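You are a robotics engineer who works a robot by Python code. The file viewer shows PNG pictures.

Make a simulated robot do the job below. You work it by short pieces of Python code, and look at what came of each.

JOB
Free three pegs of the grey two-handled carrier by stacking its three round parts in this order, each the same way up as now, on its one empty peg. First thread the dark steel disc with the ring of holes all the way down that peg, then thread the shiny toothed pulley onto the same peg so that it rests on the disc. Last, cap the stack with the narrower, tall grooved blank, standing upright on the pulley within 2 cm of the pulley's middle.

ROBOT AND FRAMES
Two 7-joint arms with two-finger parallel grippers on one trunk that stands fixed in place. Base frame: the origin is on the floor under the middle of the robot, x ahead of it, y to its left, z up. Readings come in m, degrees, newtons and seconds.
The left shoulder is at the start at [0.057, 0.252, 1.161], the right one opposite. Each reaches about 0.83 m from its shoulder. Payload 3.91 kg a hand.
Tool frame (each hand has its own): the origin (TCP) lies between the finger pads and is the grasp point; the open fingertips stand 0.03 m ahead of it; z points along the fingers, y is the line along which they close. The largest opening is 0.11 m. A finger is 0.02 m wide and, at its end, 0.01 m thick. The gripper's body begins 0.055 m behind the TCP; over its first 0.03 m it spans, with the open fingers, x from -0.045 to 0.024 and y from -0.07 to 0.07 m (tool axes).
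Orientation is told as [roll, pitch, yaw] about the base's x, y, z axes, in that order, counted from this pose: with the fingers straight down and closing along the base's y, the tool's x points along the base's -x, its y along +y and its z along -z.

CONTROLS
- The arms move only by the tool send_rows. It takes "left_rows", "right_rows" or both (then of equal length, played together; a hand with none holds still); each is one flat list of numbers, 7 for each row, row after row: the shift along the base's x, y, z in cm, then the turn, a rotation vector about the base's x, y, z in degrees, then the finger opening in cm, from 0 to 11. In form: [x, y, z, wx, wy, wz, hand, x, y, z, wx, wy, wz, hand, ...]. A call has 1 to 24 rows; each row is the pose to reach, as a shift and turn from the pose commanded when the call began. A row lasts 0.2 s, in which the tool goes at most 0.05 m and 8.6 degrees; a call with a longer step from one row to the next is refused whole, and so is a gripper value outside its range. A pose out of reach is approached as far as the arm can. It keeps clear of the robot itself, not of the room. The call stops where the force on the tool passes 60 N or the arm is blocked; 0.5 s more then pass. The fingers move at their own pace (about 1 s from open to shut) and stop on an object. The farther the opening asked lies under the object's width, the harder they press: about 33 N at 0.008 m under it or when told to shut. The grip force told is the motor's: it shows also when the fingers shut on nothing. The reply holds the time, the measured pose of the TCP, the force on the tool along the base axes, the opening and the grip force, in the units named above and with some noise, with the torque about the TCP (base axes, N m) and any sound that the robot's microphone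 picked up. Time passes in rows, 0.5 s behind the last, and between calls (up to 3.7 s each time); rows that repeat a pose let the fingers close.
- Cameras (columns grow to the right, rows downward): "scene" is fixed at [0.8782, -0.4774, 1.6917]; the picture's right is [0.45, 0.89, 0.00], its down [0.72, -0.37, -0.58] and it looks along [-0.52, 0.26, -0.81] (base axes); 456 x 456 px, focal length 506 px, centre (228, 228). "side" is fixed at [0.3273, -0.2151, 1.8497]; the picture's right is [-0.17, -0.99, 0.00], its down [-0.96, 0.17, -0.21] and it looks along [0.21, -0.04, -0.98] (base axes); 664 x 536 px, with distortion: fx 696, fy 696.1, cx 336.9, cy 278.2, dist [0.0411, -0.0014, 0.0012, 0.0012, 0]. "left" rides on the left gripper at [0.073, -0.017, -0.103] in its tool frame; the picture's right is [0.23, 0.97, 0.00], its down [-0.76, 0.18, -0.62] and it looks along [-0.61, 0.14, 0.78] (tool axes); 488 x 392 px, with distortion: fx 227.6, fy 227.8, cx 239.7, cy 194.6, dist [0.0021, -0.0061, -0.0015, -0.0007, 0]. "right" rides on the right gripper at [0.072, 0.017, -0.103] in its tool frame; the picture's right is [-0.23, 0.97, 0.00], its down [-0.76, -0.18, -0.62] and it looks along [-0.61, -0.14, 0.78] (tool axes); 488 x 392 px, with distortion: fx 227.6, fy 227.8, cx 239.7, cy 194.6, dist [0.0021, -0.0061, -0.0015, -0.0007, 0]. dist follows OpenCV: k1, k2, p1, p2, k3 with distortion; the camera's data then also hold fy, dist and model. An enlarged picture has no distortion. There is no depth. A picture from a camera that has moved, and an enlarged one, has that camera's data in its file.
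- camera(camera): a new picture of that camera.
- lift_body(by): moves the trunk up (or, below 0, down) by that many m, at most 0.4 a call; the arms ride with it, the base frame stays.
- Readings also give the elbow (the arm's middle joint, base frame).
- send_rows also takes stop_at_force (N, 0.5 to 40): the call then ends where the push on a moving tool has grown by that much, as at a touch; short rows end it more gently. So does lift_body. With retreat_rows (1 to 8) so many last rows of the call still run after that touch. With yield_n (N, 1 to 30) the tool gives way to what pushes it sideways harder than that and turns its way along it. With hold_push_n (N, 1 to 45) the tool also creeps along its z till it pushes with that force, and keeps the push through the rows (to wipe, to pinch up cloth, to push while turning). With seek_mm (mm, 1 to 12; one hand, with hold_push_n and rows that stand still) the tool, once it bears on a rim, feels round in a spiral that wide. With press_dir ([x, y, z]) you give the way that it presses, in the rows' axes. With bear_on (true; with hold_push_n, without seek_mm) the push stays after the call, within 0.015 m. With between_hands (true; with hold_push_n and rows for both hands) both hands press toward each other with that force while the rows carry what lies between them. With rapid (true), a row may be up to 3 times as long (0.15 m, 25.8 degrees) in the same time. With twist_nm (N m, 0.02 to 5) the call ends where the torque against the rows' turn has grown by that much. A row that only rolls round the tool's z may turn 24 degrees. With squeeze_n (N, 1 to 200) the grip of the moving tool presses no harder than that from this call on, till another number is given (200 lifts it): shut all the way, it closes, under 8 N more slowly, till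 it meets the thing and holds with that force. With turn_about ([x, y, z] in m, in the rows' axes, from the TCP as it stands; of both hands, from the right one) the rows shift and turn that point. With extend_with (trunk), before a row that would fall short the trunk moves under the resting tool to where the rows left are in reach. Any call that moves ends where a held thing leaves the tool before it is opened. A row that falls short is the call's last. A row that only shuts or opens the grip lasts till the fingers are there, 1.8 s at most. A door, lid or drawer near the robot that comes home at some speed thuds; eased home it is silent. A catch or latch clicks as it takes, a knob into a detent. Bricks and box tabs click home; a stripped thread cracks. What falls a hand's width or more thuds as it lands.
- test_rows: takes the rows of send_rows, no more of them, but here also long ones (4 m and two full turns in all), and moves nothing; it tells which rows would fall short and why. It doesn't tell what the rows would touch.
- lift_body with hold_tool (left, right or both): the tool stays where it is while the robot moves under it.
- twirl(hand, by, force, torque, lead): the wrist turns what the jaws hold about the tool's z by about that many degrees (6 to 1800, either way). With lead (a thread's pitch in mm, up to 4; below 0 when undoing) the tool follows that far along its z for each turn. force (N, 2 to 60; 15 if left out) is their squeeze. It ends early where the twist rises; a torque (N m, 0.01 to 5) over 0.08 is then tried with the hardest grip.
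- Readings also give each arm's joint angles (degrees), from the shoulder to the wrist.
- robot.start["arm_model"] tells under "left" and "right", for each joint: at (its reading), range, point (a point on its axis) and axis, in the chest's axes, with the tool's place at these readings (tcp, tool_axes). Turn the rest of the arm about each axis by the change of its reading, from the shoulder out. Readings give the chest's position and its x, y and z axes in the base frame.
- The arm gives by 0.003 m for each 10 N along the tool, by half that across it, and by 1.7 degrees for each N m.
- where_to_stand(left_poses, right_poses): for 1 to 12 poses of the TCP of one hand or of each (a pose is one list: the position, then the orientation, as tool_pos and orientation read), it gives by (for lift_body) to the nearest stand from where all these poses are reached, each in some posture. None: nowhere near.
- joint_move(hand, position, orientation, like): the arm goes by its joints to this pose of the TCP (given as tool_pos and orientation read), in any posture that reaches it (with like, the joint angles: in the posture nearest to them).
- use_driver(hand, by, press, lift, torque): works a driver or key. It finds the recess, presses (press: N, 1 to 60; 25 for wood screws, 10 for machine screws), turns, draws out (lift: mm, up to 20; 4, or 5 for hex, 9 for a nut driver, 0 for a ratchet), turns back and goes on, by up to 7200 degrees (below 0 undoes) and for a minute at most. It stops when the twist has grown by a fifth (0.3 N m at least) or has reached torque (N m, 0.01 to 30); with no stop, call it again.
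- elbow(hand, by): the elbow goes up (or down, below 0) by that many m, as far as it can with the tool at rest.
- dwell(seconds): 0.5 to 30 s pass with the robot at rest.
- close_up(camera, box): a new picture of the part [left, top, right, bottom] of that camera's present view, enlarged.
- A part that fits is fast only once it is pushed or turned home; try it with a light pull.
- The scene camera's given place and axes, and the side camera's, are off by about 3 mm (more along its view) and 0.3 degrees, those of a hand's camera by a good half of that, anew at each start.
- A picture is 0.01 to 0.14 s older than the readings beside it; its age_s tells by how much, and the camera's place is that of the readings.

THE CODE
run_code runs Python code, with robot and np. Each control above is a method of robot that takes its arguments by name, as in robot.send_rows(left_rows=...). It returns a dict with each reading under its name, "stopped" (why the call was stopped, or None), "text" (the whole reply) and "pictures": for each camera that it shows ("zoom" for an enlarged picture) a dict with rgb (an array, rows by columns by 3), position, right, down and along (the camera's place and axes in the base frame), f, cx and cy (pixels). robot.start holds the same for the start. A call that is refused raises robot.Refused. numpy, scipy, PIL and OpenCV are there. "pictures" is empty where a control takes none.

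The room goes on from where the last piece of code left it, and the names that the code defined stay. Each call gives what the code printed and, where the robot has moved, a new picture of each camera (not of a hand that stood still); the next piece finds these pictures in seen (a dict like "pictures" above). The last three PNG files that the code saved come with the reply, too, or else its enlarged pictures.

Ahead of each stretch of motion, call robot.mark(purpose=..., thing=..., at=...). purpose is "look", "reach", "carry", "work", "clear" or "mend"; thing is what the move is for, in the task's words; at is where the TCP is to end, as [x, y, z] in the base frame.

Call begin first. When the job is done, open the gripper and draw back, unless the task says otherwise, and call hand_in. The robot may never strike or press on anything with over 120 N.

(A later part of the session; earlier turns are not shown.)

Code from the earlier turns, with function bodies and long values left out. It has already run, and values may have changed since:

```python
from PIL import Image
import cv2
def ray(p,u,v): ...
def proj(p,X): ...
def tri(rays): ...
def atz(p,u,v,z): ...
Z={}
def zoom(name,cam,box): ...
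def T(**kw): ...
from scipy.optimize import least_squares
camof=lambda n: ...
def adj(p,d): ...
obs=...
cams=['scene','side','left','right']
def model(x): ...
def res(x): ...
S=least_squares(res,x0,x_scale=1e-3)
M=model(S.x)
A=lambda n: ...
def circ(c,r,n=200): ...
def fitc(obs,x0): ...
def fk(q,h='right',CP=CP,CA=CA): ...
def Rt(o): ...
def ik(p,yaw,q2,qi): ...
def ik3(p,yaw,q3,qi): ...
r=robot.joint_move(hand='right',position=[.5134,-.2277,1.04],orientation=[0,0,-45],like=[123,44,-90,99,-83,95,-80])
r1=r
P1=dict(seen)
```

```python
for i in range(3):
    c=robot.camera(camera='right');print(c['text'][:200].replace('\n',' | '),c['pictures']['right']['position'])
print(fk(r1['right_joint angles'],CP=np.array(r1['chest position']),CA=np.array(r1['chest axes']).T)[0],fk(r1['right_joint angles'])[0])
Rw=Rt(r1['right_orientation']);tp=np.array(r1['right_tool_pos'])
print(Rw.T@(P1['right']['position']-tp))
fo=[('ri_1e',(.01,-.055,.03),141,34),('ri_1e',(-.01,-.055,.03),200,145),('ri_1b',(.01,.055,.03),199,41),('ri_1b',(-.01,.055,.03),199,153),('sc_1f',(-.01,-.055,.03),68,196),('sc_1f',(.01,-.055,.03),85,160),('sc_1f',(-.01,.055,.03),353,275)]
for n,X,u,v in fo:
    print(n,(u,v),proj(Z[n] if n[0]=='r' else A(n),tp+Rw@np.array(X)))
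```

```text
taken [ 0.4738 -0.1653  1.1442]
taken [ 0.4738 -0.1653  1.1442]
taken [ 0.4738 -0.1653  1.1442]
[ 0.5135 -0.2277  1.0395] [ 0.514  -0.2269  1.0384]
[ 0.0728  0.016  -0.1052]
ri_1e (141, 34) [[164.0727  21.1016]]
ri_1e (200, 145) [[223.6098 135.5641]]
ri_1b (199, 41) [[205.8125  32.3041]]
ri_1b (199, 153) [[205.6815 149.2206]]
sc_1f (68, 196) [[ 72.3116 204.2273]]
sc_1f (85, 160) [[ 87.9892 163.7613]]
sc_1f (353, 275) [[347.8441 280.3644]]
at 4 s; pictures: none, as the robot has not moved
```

```python
Rof={'ri':Rt([0,-.1,.1]),'ri2':Rt([0,-.1,.1]),'ri_1d':Rw,'ri_1e':Rw,'ri_1b':Rw}
shot={'ri':0,'ri2':0,'ri_1d':1,'ri_1e':1,'ri_1b':1}
obs2=obs+[('D','ri_1d',241.3,240.8),('E','ri_1e',275.5,306.8),('Eb','ri_1e',314.5,168),('B','ri_1b',267.5,308)]
tp1=np.array([.5135,-.2278,1.0397])
def camx(n,x):
    i=cams.index(camof(n));d=x[7+6*i:13+6*i]
    if i==3:
        R=Rof[n];k=shot[n];d=np.r_[R@d[:3],R@d[3:]]+x[34+6*k:40+6*k]
    return adj(Z[n],d)
def res2(x):
    M=model(x);r=[]
    for k,n,u,v in obs2:
        r+=list((proj(camx(n,x),M[k])[0]-[u,v])/(2.5 if k=='Eb' else .7))
    for n,X,u,v in fo:
        r+=list((proj(camx(n,x),tp1+Rw@(np.sign(X)*x[31:34]))[0]-[u,v])/(3 if n[0]=='r' else 1.5))
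    for i in range(4):
        s=1 if i<2 else .6
        r+=list(x[7+6*i:10+6*i]/(0.003*s))+list(x[10+6*i:13+6*i]/(np.radians(.3)*s))
    r+=list((x[31:34]-[.01,.055,.03])/.003)
    for k in range(2): r+=list(x[34+6*k:37+6*k]/.0008)+list(x[37+6*k:40+6*k]/np.radians(.1))
    return np.array(r)
S2=least_squares(res2,np.r_[S.x,.01,.055,.03,np.zeros(12)],x_scale=1e-3)
print(S2.x[:7],np.sqrt(np.diag(np.linalg.inv(S2.jac.T@S2.jac)))[:7]);print(S2.x[7:31].reshape(4,6),S2.x[31:]);print(S2.fun)
M=model(S2.x);print(M)
CD={c:S2.x[7+6*i:13+6*i] for i,c in enumerate(cams)}
print('disc',fitc([(A('si_d'),[(107,262),(550,262),(328,47),(328,481)]),(A('sc_d'),[(57,210),(403,210),(228,61),(230,359)]),(A('le3'),[(45,135),(400,280),(135,43),(315,375)])],[.519,-.224,.95,.048]))
print('pulley',fitc([(A('si_p'),[(115,262),(541,262),(328,60),(330,467)]),(A('sc_p'),[(36,222),(419,225),(228,39),(228,411)])],[.639,-.344,.95,.048]))
print('blank',fitc([(A('si_b'),[(155,248),(510,248),(333,79),(333,416)]),(A('sc_b'),[(80,195),(388,208),(228,59),(238,344)])],[.639,-.224,.97,.04]))
print('pul bore',fitc([(A('si_p'),[(281,248),(381,248),(331,297)]),(A('sc_p'),[(182,211),(273,211),(228,252)]),(A('le2'),[(78,208),(66,219),(26,170)])],[.633,-.347,.95,.011]))
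print('disc bore',fitc([(A('si_d'),[(281,261),(375,261),(328,307),(328,215)]),(A('sc_d'),[(193,205),(267,205),(230,236)]),(camx('ri_1d',S2.x),[(202,226),(281,226),(241,187)])],[.513,-.227,.95,.011]))
print('peg dia',np.linalg.norm(atz(camx('ri_1d',S2.x),208,229,.958)-atz(camx('ri_1d',S2.x),275,229,.958)))
```

```text
[ 0.5134 -0.3469  0.9653  0.9139 -0.0021  0.1198  0.1196] [0.0003 0.0004 0.0017 0.002  0.0018 0.0004 0.0004]
[[-0.0004 -0.0022  0.0033 -0.0016  0.0066  0.0006]
 [-0.0004 -0.001  -0.0025 -0.0022  0.0039 -0.0025]
 [ 0.0001  0.0007 -0.002   0.0031  0.0019 -0.0049]
 [ 0.0002  0.0015 -0.0011  0.0001 -0.0005 -0.0034]] [ 0.0095  0.0561  0.0283  0.0003 -0.0001  0.0002 -0.0002 -0.0008 -0.0002  0.0001  0.0005  0.      0.0006  0.0003  0.0013]
[-0.411  -0.5271 -0.1276 -0.1943 -0.1803 -0.2412  0.1402  0.3413  0.1578 -0.0448 -0.1717  0.4639 -0.1182 -0.0203  0.3441 -0.1259 -0.0896  0.116
  0.2189  0.5656  0.1436  0.2772 -0.1614 -0.0703 -0.2258 -0.8164  0.2031  0.2416  0.4472  0.0366 -0.867   0.8087  0.1135 -0.0533  0.2764  0.3087
  0.3431 -0.7463 -0.0363 -0.375  -0.3099 -1.005   0.7737  0.6164  0.6585  0.4579  0.7935  1.148  -0.6125 -0.6209 -1.3117 -0.2834 -0.126  -0.7176
  1.105  -0.2961  1.2623  0.1161 -0.1358 -0.3256 -0.8212 -0.4153  0.7507 -0.4727  0.0387  0.393  -1.1339  0.9894  0.5916 -1.5723  0.0961  0.8492
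 -0.6201  0.0263 -0.168  -1.0967 -0.1545  0.3598 -0.5675  0.3456 -0.1546  0.2662 -0.1214 -0.4627 -0.1265  0.1031  0.6512  0.0097  0.3394  0.1843
  0.7347]
{'E': array([ 0.5134, -0.3469,  0.9653]), 'Eb': array([ 0.5134, -0.3469,  0.9139]), 'D': array([ 0.5136, -0.2272,  0.9653]), 'P': array([ 0.6332, -0.3471,  0.9653]), 'B': array([ 0.6334, -0.2275,  0.9653])}
disc (array([ 0.5136, -0.2271,  0.9544,  0.0487]), np.float64(0.00038791082953446715))
pulley (array([ 0.6329, -0.3469,  0.9424,  0.0488]), np.float64(0.00035466281152361084))
blank (array([ 0.6333, -0.2273,  0.9696,  0.0394]), np.float64(0.00017684062670691308))
pul bore (array([ 0.6333, -0.347 ,  0.9507,  0.0114]), np.float64(0.0007217452566629663))
disc bore (array([ 0.5137, -0.2272,  0.9553,  0.0104]), np.float64(0.00013246339644535157))
peg dia 0.017439808158045172
at 4 s; pictures: none, as the robot has not moved
```

```python
cmd=np.array([.5134,-.2277,1.04])
def show(r):
    print({k[6:]:r[k] for k in r if k.startswith('right_') and 'elbow' not in k},'t',r.get('t'),'stopped',r['stopped'])
    for l in r['text'].split('\n'):
        if not l.startswith(('left_','right_','trunk','chest','t:')):print('  ',l)
def path(pts,n,h0,h1=None,rad=.02):
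    # rounded polyline from the commanded pose, eased in time
    P=[cmd.copy()]+[np.array(p,float) for p in pts];D=[P[0]]
    for i in range(1,len(P)-1):
        a,b,c=P[i-1:i+2];ra=min(rad,np.linalg.norm(b-a)/2,np.linalg.norm(c-b)/2)
        s=b+(a-b)/np.linalg.norm(a-b)*ra;e=b+(c-b)/np.linalg.norm(c-b)*ra
        D+=[(1-t)**2*s+2*t*(1-t)*b+t*t*e for t in np.linspace(0,1,12)]
    D=np.array(D+[P[-1]]);L=np.r_[0,np.cumsum(np.linalg.norm(np.diff(D,axis=0),axis=1))]
    h1=h0 if h1 is None else h1;out=[]
    for t in np.arange(1,n+1)/n:
        s=(1-np.cos(np.pi*t))/2
        out.append((np.array([np.interp(s*L[-1],L,D[:,j]) for j in range(3)]),h0+(h1-h0)*t))
    return out
def rows_of(seq):
    rows=[]
    for p,h in seq: rows+=[float(a) for a in (p-cmd)*100]+[0.,0.,0.,float(h)]
    return rows
def go(seq,**kw):
    global cmd
    r=robot.send_rows(right_rows=rows_of(seq),**kw);show(r)
    cmd=np.array(seq[-1][0]) if not r['stopped'] else np.array(r['right_tool_pos'])
    return r
G=np.array([.5136,-.2271,.951])
print(robot.test_rows(right_rows=rows_of([(np.array(p),11) for p in [G,(.5134,-.2277,1.02),(.5135,-.3474,1.02),(.5135,-.3474,.952),(.5135,-.3474,1.02),(.633,-.347,1.02),(.633,-.347,.95),(.633,-.347,1.02),(.633,-.2275,1.04),(.633,-.2275,.955),(.633,-.2275,1.06),(.5135,-.3474,1.06),(.5135,-.3474,1.13)]]))['text'])
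robot.mark(purpose='reach',thing='dark steel disc with the ring of holes',at=G.tolist())
r=go(path([G],9,11))
if not r['stopped'] and np.linalg.norm(r['right_force'])<4:
    r=go([(G,0)])
```

```text
every row is in reach
{'tool_pos': [0.5145, -0.2262, 0.9521], 'orientation': [-0.1, 0.1, -45.3], 'force': [0.0, -0.4, 0.0], 'wrist_torque': [-0.01, -0.03, -0.02], 'opening': 0.11, 'gripper_force': 0.0, 'joint angles': [112.0, 44.3, -90.3, 99.9, -91.8, 88.4, -79.3]} t 6.4 stopped None
   right joints allow a turn about the tool's z of: [250.0, -90.0]
{'tool_pos': [0.5146, -0.2261, 0.9521], 'orientation': [-0.1, 0.1, -45.3], 'force': [0.3, -0.1, 0.4], 'mean force': [0.25, -0.14, -0.04], 'wrist_torque': [0.02, 0.0, -0.01], 'opening': 0.0974, 'gripper_force': 33.5, 'joint angles': [112.0, 44.3, -90.3, 99.9, -91.8, 88.4, -79.2]} t 7.5 stopped None
   right joints allow a turn about the tool's z of: [250.0, -90.0]
at 8 s; pictures: scene, right, side
```

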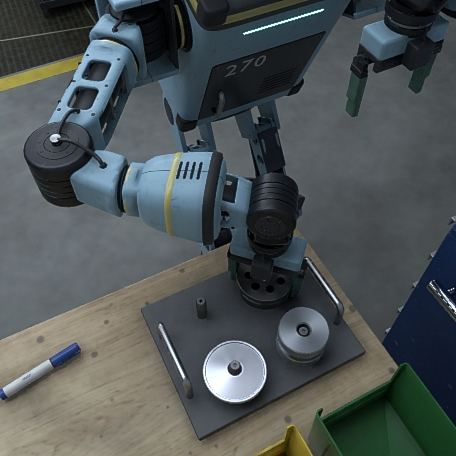

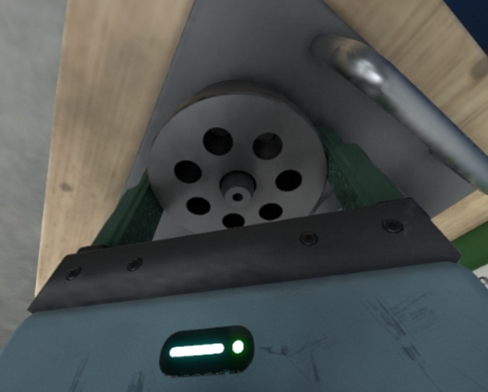

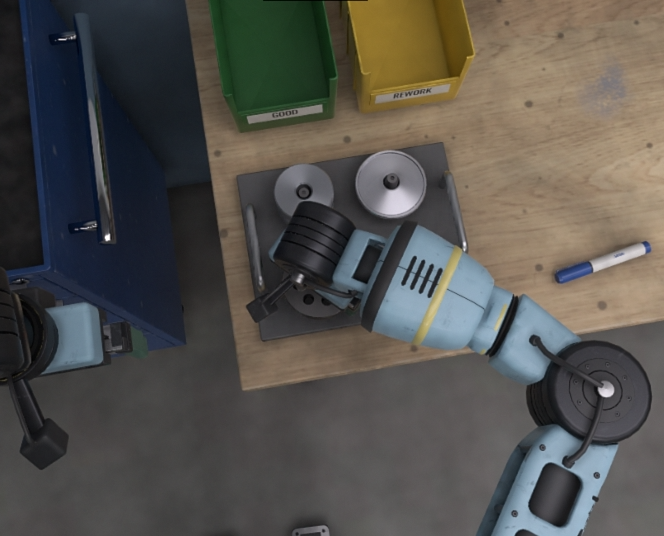

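```python
r2=r
zoom('ri_2','right',[165,115,315,235]);zoom('sc_2','scene',[215,215,325,325])
def HC(n,rr):
    R=Rt(rr['right_orientation']);d=CD['right'];return adj(Z[n],np.r_[R@d[:3],R@d[3:]])
def fkr(r): return fk(r['right_joint angles'],CP=np.array(r['chest position']),CA=np.array(r['chest axes']).T)[0]
p=HC('ri_2',r2);print(Z['ri_2']['position'],proj(p,M['D']),fkr(r2),r2['chest position'])
```

```text
[ 0.4746 -0.164   1.0563] [[231.7319 266.5908]] [ 0.514  -0.2266  0.9515] [0.039, -0.0005, 1.1695]
at 8 s; pictures: 036_zoom.png, 037_zoom.png
```

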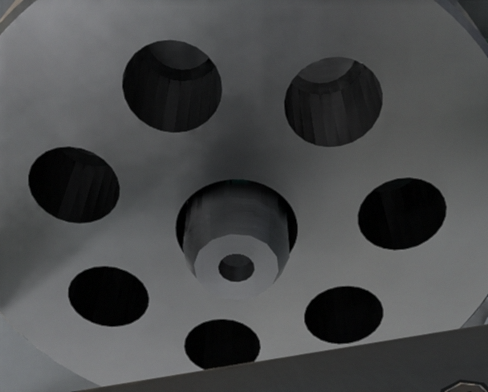

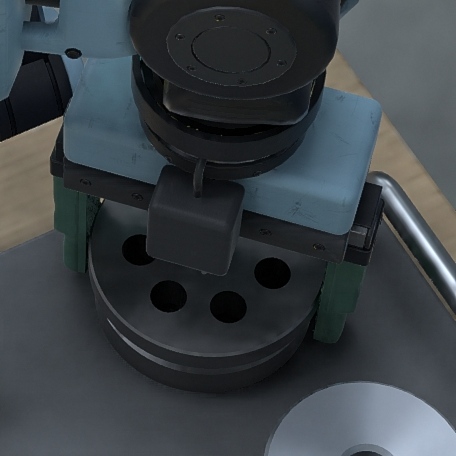

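```python
GE=G+(M['E']-M['D'])
robot.mark(purpose='carry',thing='dark steel disc with the ring of holes',at=GE.tolist())
r=go(path([G+[0,0,.073]],10,0));r3=r;print(fkr(r))
zoom('ri_3','right',[165,115,315,235]);zoom('sc_3','scene',[180,180,330,330]);zoom('le_3','left',[0,60,160,200])
```

```text
{'tool_pos': [0.5125, -0.2257, 1.0218], 'orientation': [0.2, 0.0, -45.2], 'force': [-0.1, 0.2, 0.7], 'wrist_torque': [-0.02, -0.01, 0.0], 'opening': 0.0433, 'gripper_force': 0.0, 'joint angles': [118.6, 44.3, -87.5, 99.8, -86.1, 94.8, -79.1]} t 9.6 stopped stopped in row 10 (right hand): the held thing left the tool; the commanded pose is now the measured one
   right joints allow a turn about the tool's z of: [250.0, -90.0]
   stopped in row 10 (right hand): the held thing left the tool; the commanded pose is now the measured one
[ 0.5129 -0.2273  1.0214]
at 10 s; pictures: scene, right, side, 039_zoom.png, 040_zoom.png, 041_zoom.png
```

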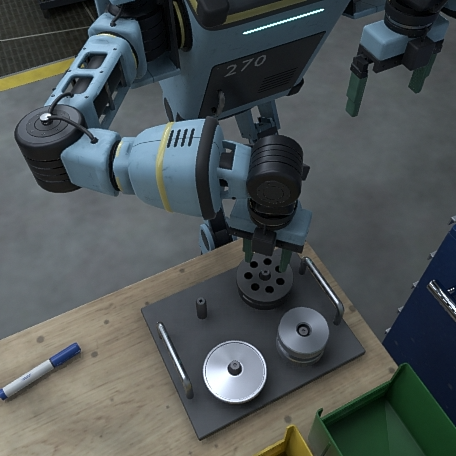

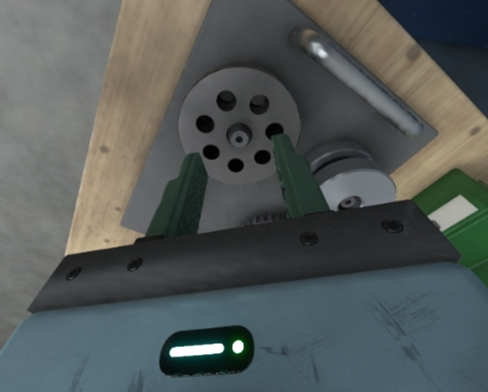

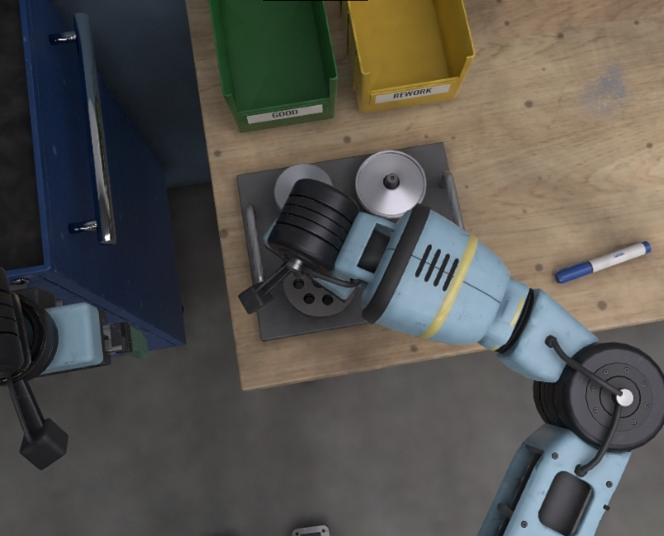

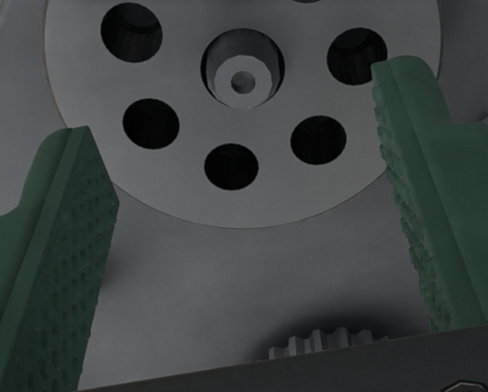

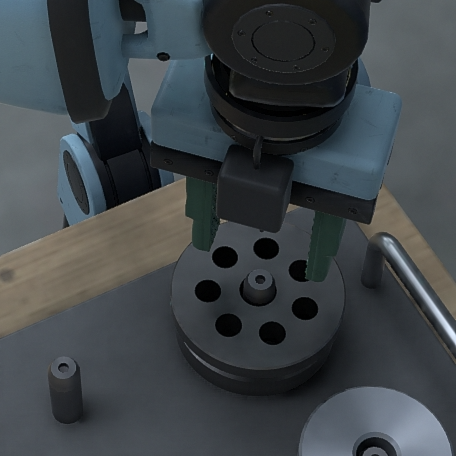

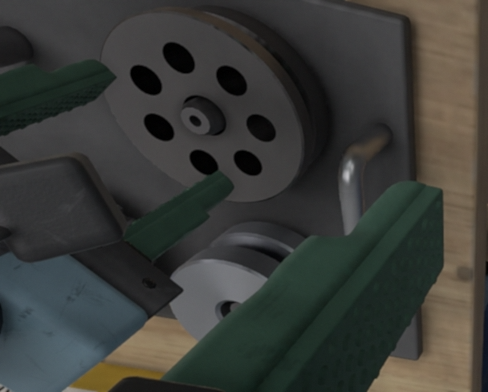

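```python
print(r3['text'])
zoom('sc_d3','scene',[227,241,303,317]);zoom('le33','left',[20,55,120,135]);zoom('ri_3w','right',[160,55,320,185])
def enh(a,lo=10,hi=130,s=2):
    a=np.clip((a.astype(float)-lo)/(hi-lo),0,1)**.8*255
    return cv2.resize(a.astype(np.uint8),None,fx=s,fy=s,interpolation=cv2.INTER_CUBIC)
Image.fromarray(np.hstack([enh(Z['sc_d']['rgb']),enh(Z['sc_d3']['rgb'])])).save('a.png')
Image.fromarray(np.hstack([enh(Z['le3']['rgb']),enh(Z['le33']['rgb'])])).save('b.png')
Image.fromarray(np.hstack([enh(Z['ri']['rgb']),enh(Z['ri_3w']['rgb'])])).save('c.png')
```

```text
t: 9.6
left_tool_pos: [0.4323, 0.0161, 1.2026]
left_orientation: [0.0, 0.0, 0.0]
left_force: [0.3, -0.2, -1.3]
left_wrist_torque: [-0.02, -0.03, 0.01]
left_opening: 0.1101
left_gripper_force: 0.1
left_joint angles: [130.7, 11.6, -70.2, 88.9, 107.1, -112.6, 83.7]
left_elbow: [0.372, 0.2932, 1.2648]
right_tool_pos: [0.5125, -0.2257, 1.0218]
right_orientation: [0.2, 0.0, -45.2]
right_force: [-0.1, 0.2, 0.7]
right_wrist_torque: [-0.02, -0.01, 0.0]
right_opening: 0.0433
right_gripper_force: 0.0
right_joint angles: [118.6, 44.3, -87.5, 99.8, -86.1, 94.8, -79.1]
right_elbow: [0.316, -0.4627, 1.1829]
right joints allow a turn about the tool's z of: [250.0, -90.0]
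trunk travel left (down, up): [-0.424, 0.091]
chest position: [0.0388, -0.0004, 1.1699]
chest axes: [[0.912, 0.0, -0.4102], [0.0, 1.0, -0.0001], [0.4102, 0.0001, 0.912]]
stopped in row 10 (right hand): the held thing left the tool; the commanded pose is now the measured one
at 10 s; pictures: a.png, b.png, c.png
```

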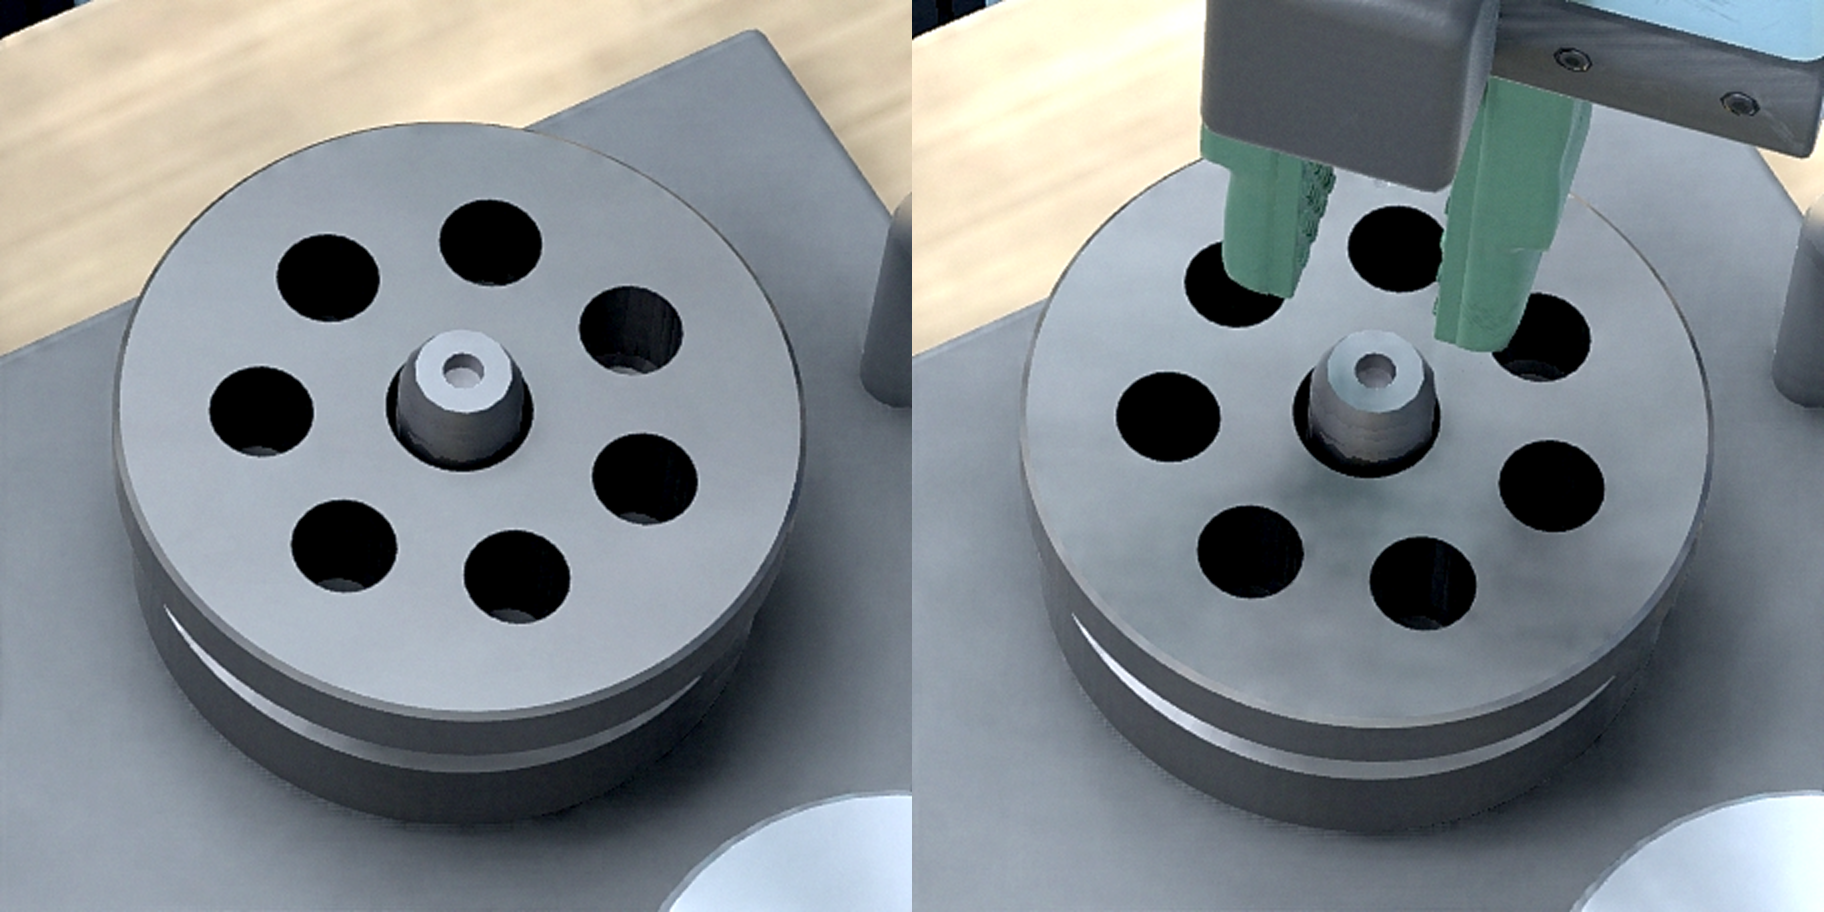

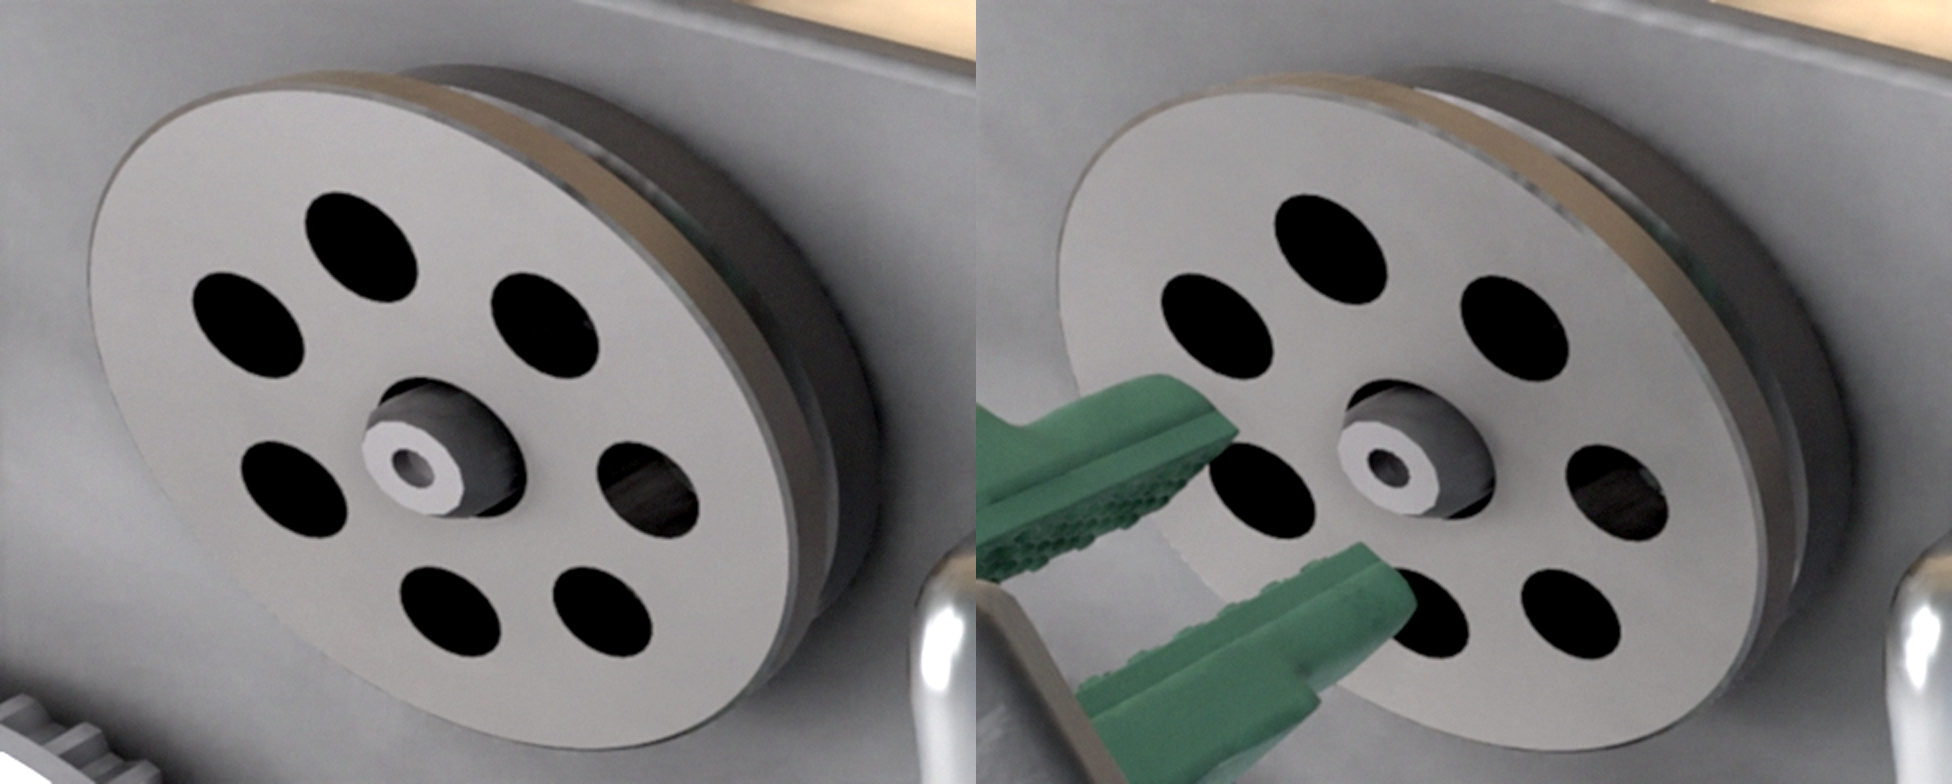

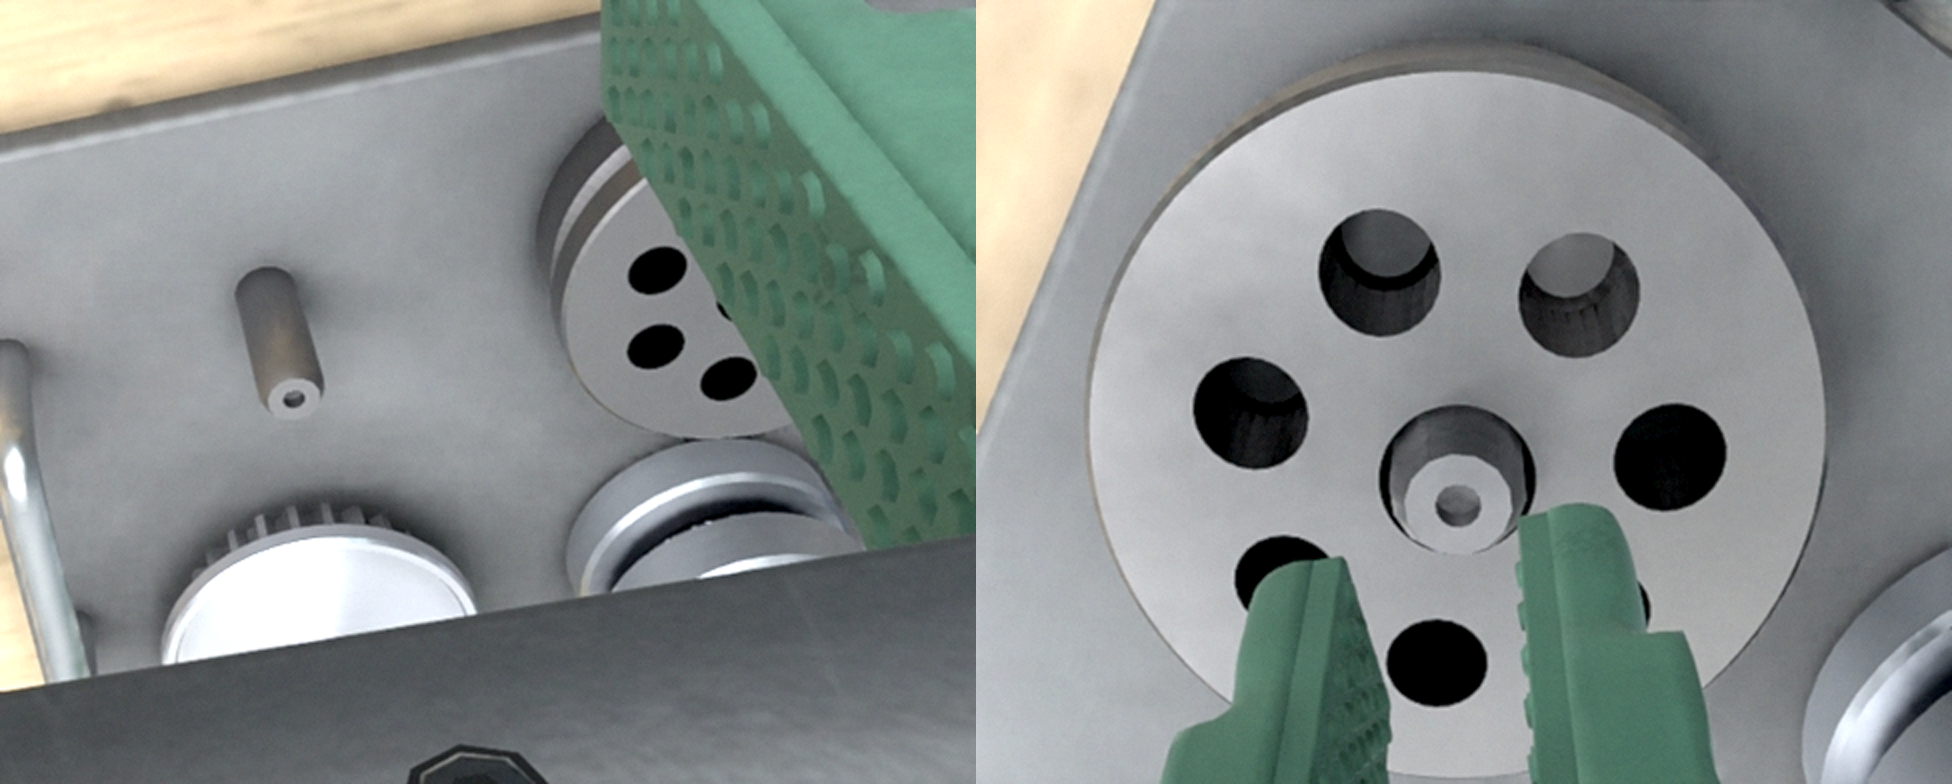

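```python
def fitp(obs,c,x0):
    f=lambda x: np.array([np.linalg.norm(atz(p,u/2,v/2,x[0])[:2]-c[:2])-x[1] for p,L in obs for u,v in L])
    s=least_squares(f,x0);return s.x,s.fun
ri=camx('ri',S2.x)
print('top edge',fitp([(A('sc_d'),[(460,721),(113,420),(806,420),(200,612)]),(A('le3'),[(799,570)])],M['D'],[.95,.048]))
print('flange bottom',fitp([(A('sc_d'),[(460,755),(165,605),(700,678)]),(A('le3'),[(822,520),(443,86)])],M['D'],[.95,.048]))
print('lower top',fitp([(A('sc_d'),[(460,772),(165,607),(700,680),(250,705)]),(A('le3'),[(838,500),(443,85),(600,153)]),(ri,[(549,280),(622,148)])],M['D'],[.93,.048]))
print('lower bottom',fitp([(A('sc_d'),[(460,823),(136,600),(250,758)]),(A('le3'),[(880,450),(470,65),(700,165)]),(ri,[(536,230),(606,118)])],M['D'],[.92,.048]))
print('blank bottom',fitp([(A('sc_b'),[(440,836),(132,560)]),(A('si_b'),[(690,960)]),(ri,[(720,440),(566,560)])],M['B'],[.92,.04]))
zoom('ri_3p','right',[215,175,315,240]);zoom('ri_3b','right',[290,130,410,220])
Image.fromarray(np.hstack([enh(Z['ri_3p']['rgb'],10,160),enh(Z['ri_3b']['rgb'],10,160)])).save('a.png')
Image.fromarray(np.hstack([enh(Z['le2']['rgb'],10,180),enh(Z['ri2']['rgb'],10,180)])).save('b.png')
```

```text
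top edge (array([0.9541, 0.0488]), array([-0.0001, -0.    ,  0.    , -0.    ,  0.0002]))
flange bottom (array([0.9464, 0.0496]), array([ 0.0003, -0.0002,  0.0002, -0.0004,  0.0002]))
lower top (array([0.9342, 0.0463]), array([-0.0001, -0.0002,  0.    ,  0.0001,  0.    ,  0.    , -0.0008,  0.0005,  0.0004]))
lower bottom (array([0.9189, 0.0464]), array([-0.0001,  0.0001,  0.    ,  0.0003, -0.0002, -0.0005,  0.0002,  0.0002]))
blank bottom (array([0.9175, 0.0389]), array([-0.0002,  0.0003,  0.0003,  0.0001, -0.0005]))
at 10 s; pictures: a.png, b.png
```

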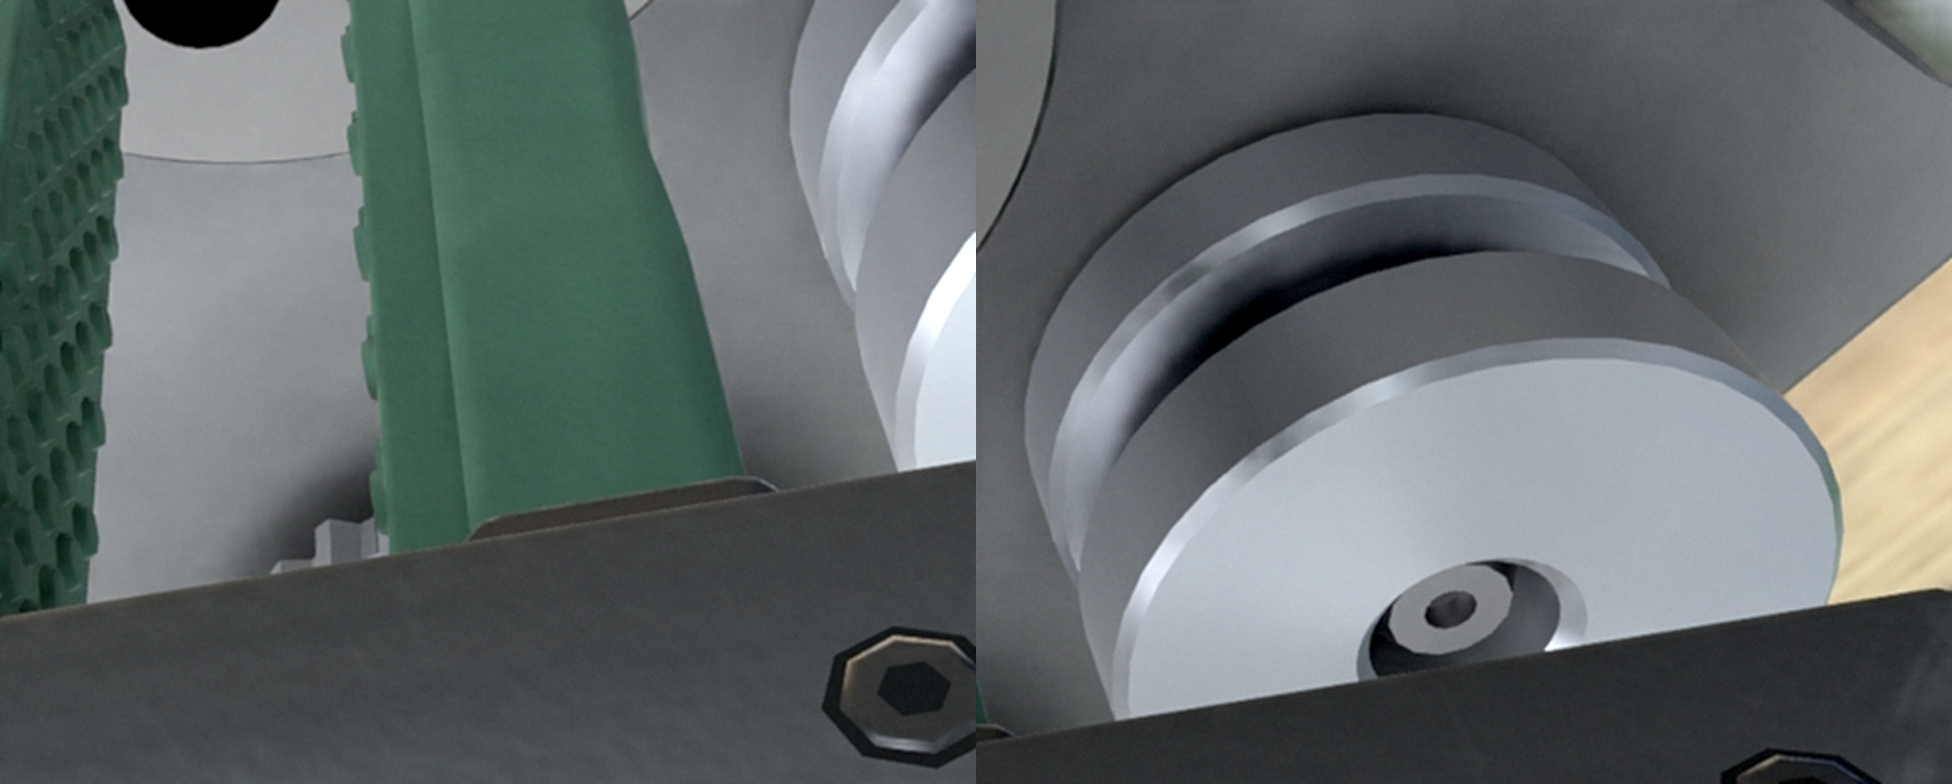

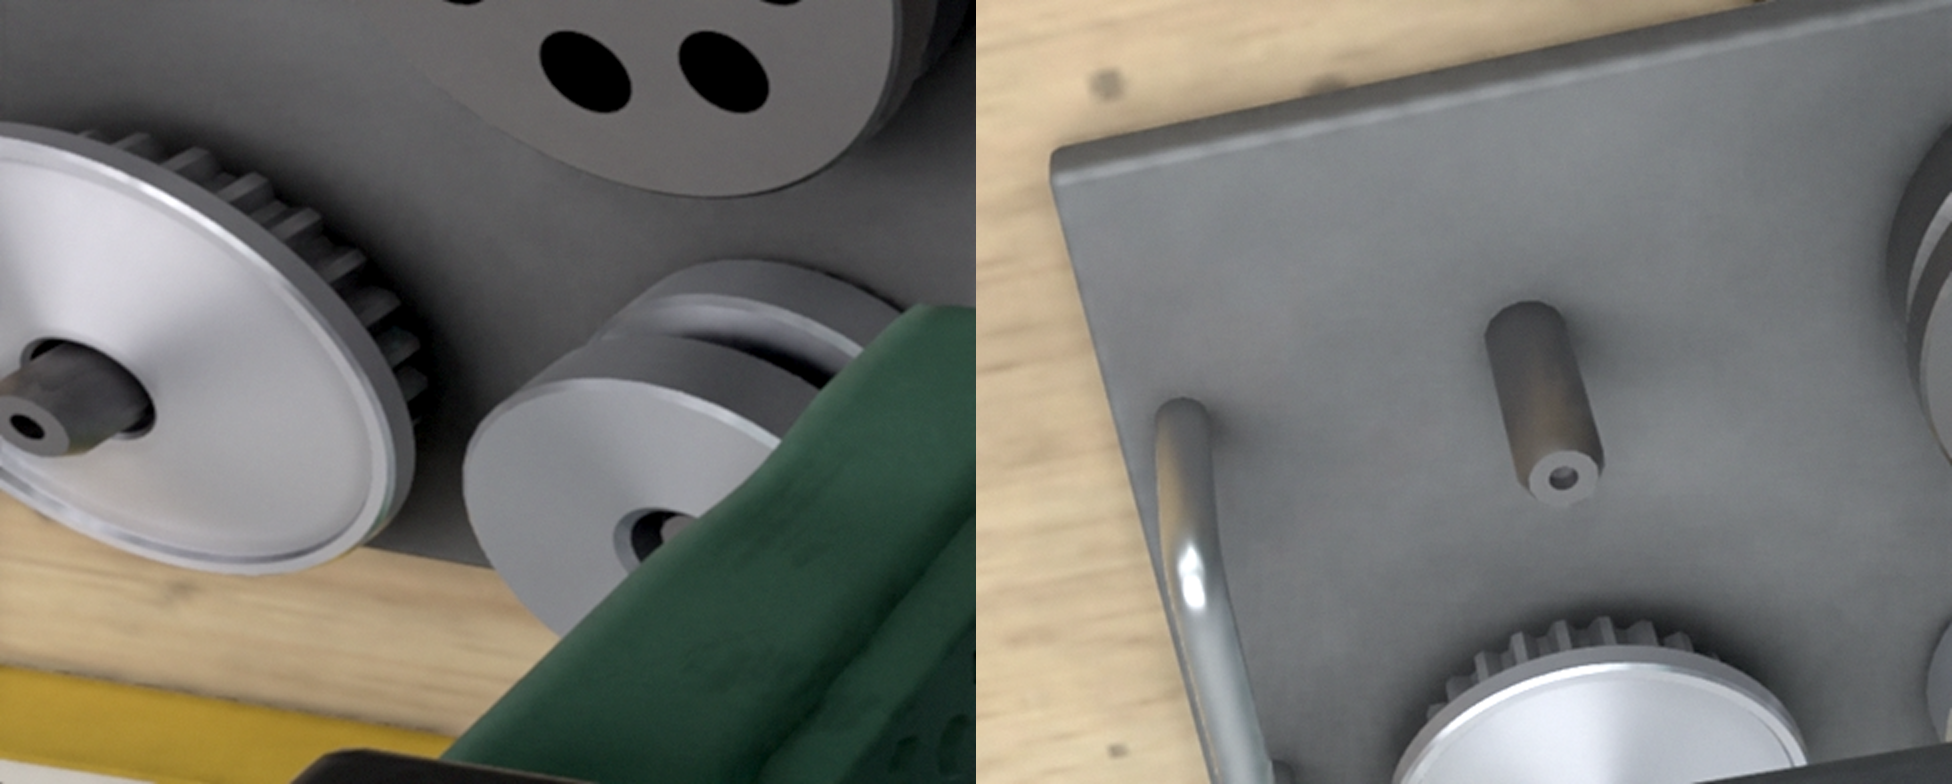

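```python
cmd=np.array([.5129,-.2268,1.0215])
G=np.array([.5138,-.2276,.951])
robot.mark(purpose='mend',thing='dark steel disc with the ring of holes',at=G.tolist())
top=np.array([G[0],G[1],1.0])
r=go([(p,11) for p,_ in path([top],6,11)]);print(fkr(r))
```

```text
{'tool_pos': [0.5132, -0.2287, 0.9998], 'orientation': [0.1, 0.1, -45.2], 'force': [-0.5, -0.5, 0.6], 'wrist_torque': [0.02, -0.01, 0.02], 'opening': 0.1102, 'gripper_force': 0.1, 'joint angles': [116.4, 44.6, -88.2, 100.1, -87.9, 92.9, -79.2]} t 11.4 stopped None
   right joints allow a turn about the tool's z of: [250.0, -90.0]
[ 0.5132 -0.2285  0.9997]
at 11 s; pictures: scene, right, side
```

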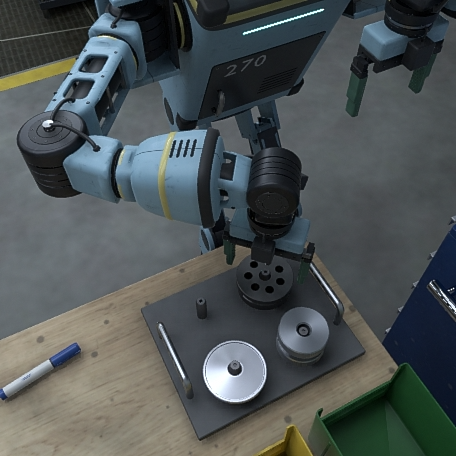

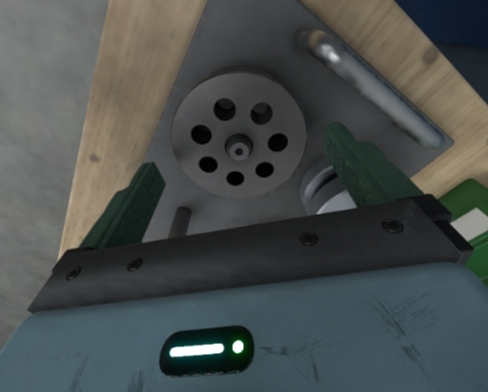

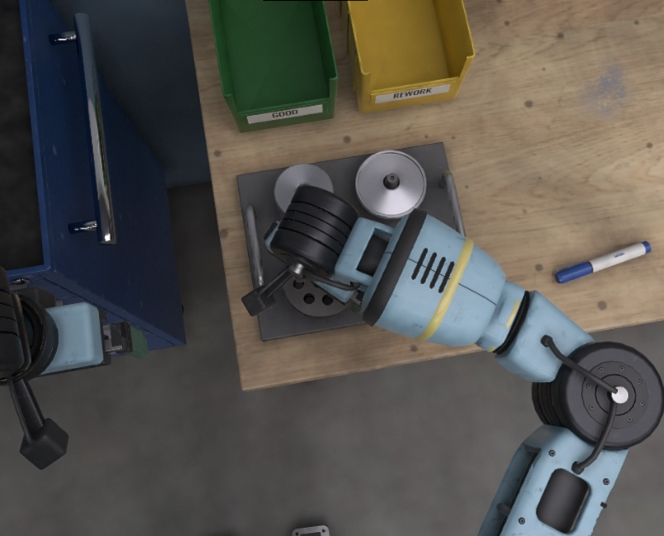

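```python
cmd=np.array([.5133,-.2284,.9998])
G=np.array([.5138,-.2276,.950])
r=go(path([G],6,11));print(fkr(r))
if not r['stopped'] and np.linalg.norm(r['right_force'])<4:
    r=go([(G,0)],squeeze_n=200);r4=r
    zoom('ri_4','right',[135,65,345,235])
    robot.mark(purpose='carry',thing='dark steel disc with the ring of holes',at=GE.tolist())
    r=go(path([G+[0,0,.010]],6,0));r5=r;print(fkr(r))
    zoom('ri_5','right',[135,65,345,235])
```

```text
{'tool_pos': [0.515, -0.2284, 0.9514], 'orientation': [0.1, 0.1, -45.2], 'force': [-1.1, 0.0, -0.7], 'wrist_torque': [0.01, 0.0, 0.04], 'opening': 0.1102, 'gripper_force': 0.1, 'joint angles': [111.5, 44.3, -90.1, 99.7, -92.2, 88.3, -79.4]} t 12.8 stopped None
   right joints allow a turn about the tool's z of: [250.0, -90.0]
[ 0.5148 -0.2274  0.9494]
{'tool_pos': [0.5146, -0.2288, 0.9513], 'orientation': [-0.1, 0.0, -45.2], 'force': [0.3, -0.4, -0.2], 'mean force': [-0.12, -0.13, 0.12], 'wrist_torque': [0.13, 0.06, 0.05], 'opening': 0.0972, 'gripper_force': 32.7, 'joint angles': [111.6, 44.4, -90.1, 99.8, -92.2, 88.4, -79.4]} t 13.9 stopped None
   right joints allow a turn about the tool's z of: [250.0, -90.0]
{'tool_pos': [0.5149, -0.2283, 0.9535], 'orientation': [-0.2, 0.1, -45.2], 'force': [-0.9, -1.1, -17.9], 'wrist_torque': [0.0, 0.0, -0.02], 'opening': 0.0972, 'gripper_force': 33.2, 'joint angles': [111.9, 44.4, -89.8, 99.9, -91.9, 88.9, -79.3]} t 15.4 stopped None
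   right joints allow a turn about the tool's z of: [250.0, -90.0]
[ 0.5148 -0.2272  0.9549]
at 15 s; pictures: scene, right, side, 052_zoom.png, 054_zoom.png
```

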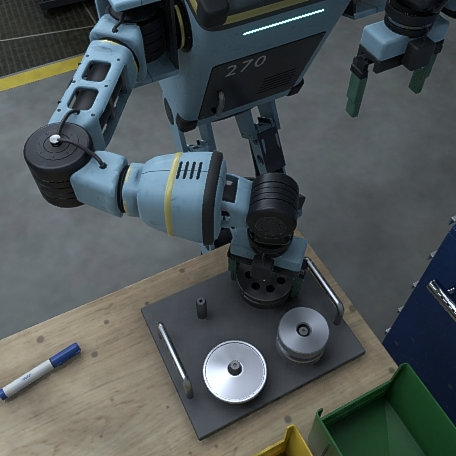

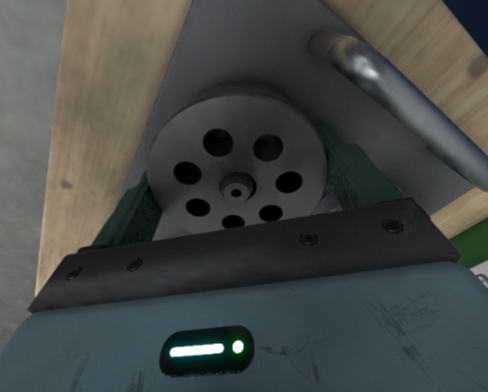

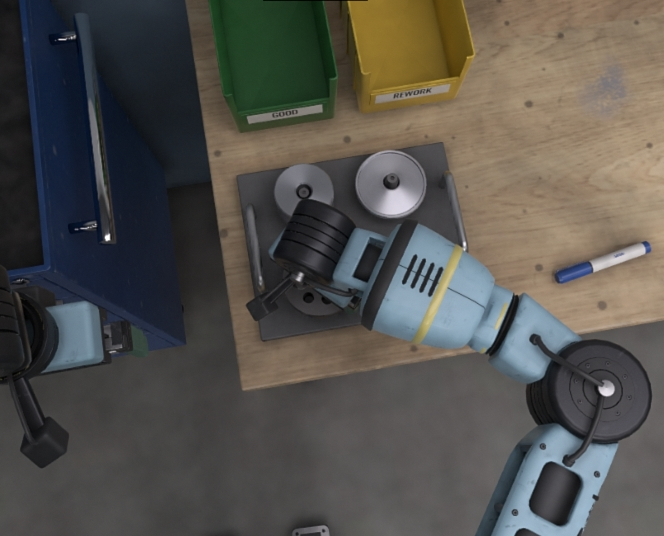

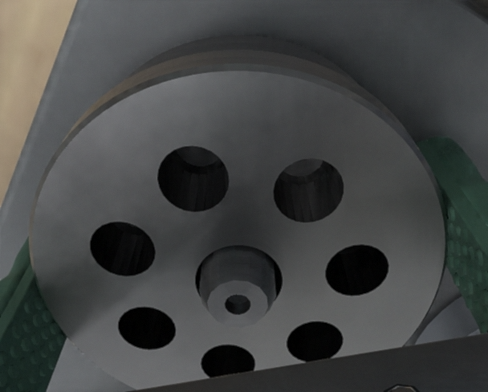

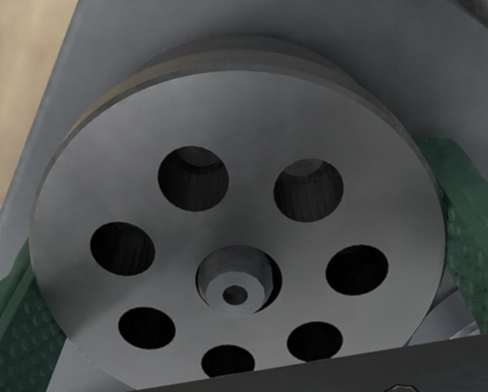

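```python
def holes(n,seeds,rad=48):
    g=cv2.cvtColor(Z[n]['rgb'],cv2.COLOR_RGB2GRAY).astype(np.float32);g0=cv2.cvtColor(Z['ri_4']['rgb'],cv2.COLOR_RGB2GRAY).astype(np.float32);out=[]
    for u,v in seeds:
        t=g0[v-38:v+38,u-42:u+42];m=16
        w=g[v-38-m:v+38+m,u-42-m:u+42+m];c=cv2.matchTemplate(w,t,cv2.TM_CCOEFF_NORMED);j,i=np.unravel_index(c.argmax(),c.shape)
        try:
            dx=.5*(c[j,i-1]-c[j,i+1])/(c[j,i-1]-2*c[j,i]+c[j,i+1]);dy=.5*(c[j-1,i]-c[j+1,i])/(c[j-1,i]-2*c[j,i]+c[j+1,i])
        except IndexError: dx=dy=0
        out.append((round(float(i+dx-m),2),round(float(j+dy-m),2)))
    return out
SE=[(193,178),(308,190),(122,248),(357,270),(146,328)]
zoom('ri_6','right',[135,65,345,235])
print(holes('ri_5',SE),holes('ri_6',SE))
```

```text
[(-0.04, -0.09), (0.04, -0.06), (-0.04, -0.03), (-0.01, -0.02), (-0.01, -0.0)] [(-0.05, -0.1), (0.05, -0.06), (-0.03, -0.03), (-0.01, -0.01), (-0.01, -0.0)]
at 15 s; pictures: 056_zoom.png
```

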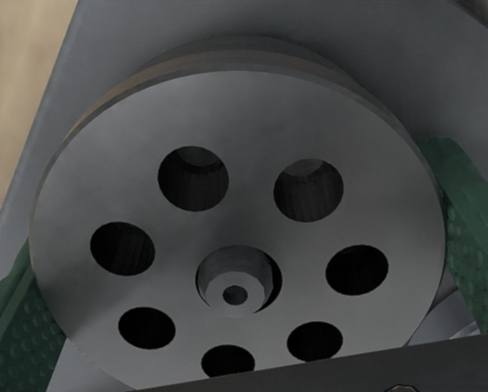

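```python
def slow(pts,n,h,ramp=3,rad=.02):
    dense=path(pts,400,h,rad=rad);D=np.array([cmd]+[p for p,_ in dense]);L=np.r_[0,np.cumsum(np.linalg.norm(np.diff(D,axis=0),axis=1))]
    i=np.arange(n);v=np.minimum(1,np.minimum(i+1,n-i)/(ramp+1));s=np.cumsum(v)/v.sum()*L[-1]
    return [(np.array([np.interp(a,L,D[:,j]) for j in range(3)]),h) for a in s]
r=go(slow([cmd+[-.0011,0,.006],cmd+[-.0011,0,.026]],12,0,ramp=2),stop_at_force=4);print(fkr(r))
zoom('ri_7','right',[135,65,345,235]);print(holes('ri_7',SE))
```

```text
{'tool_pos': [0.5137, -0.2271, 0.9872], 'orientation': [-0.2, 0.1, -45.2], 'force': [0.0, 0.2, -18.4], 'wrist_torque': [0.03, 0.03, -0.01], 'opening': 0.0972, 'gripper_force': 32.8, 'joint angles': [114.5, 44.5, -87.9, 100.3, -89.3, 92.3, -79.0]} t 18.9 stopped None
   right joints allow a turn about the tool's z of: [250.0, -90.0]
[ 0.5129 -0.2268  0.9869]
[(-0.09, -0.14), (0.09, -0.06), (-0.05, -0.04), (-0.03, -0.03), (-0.02, -0.02)]
at 19 s; pictures: scene, right, side, 058_zoom.png
```

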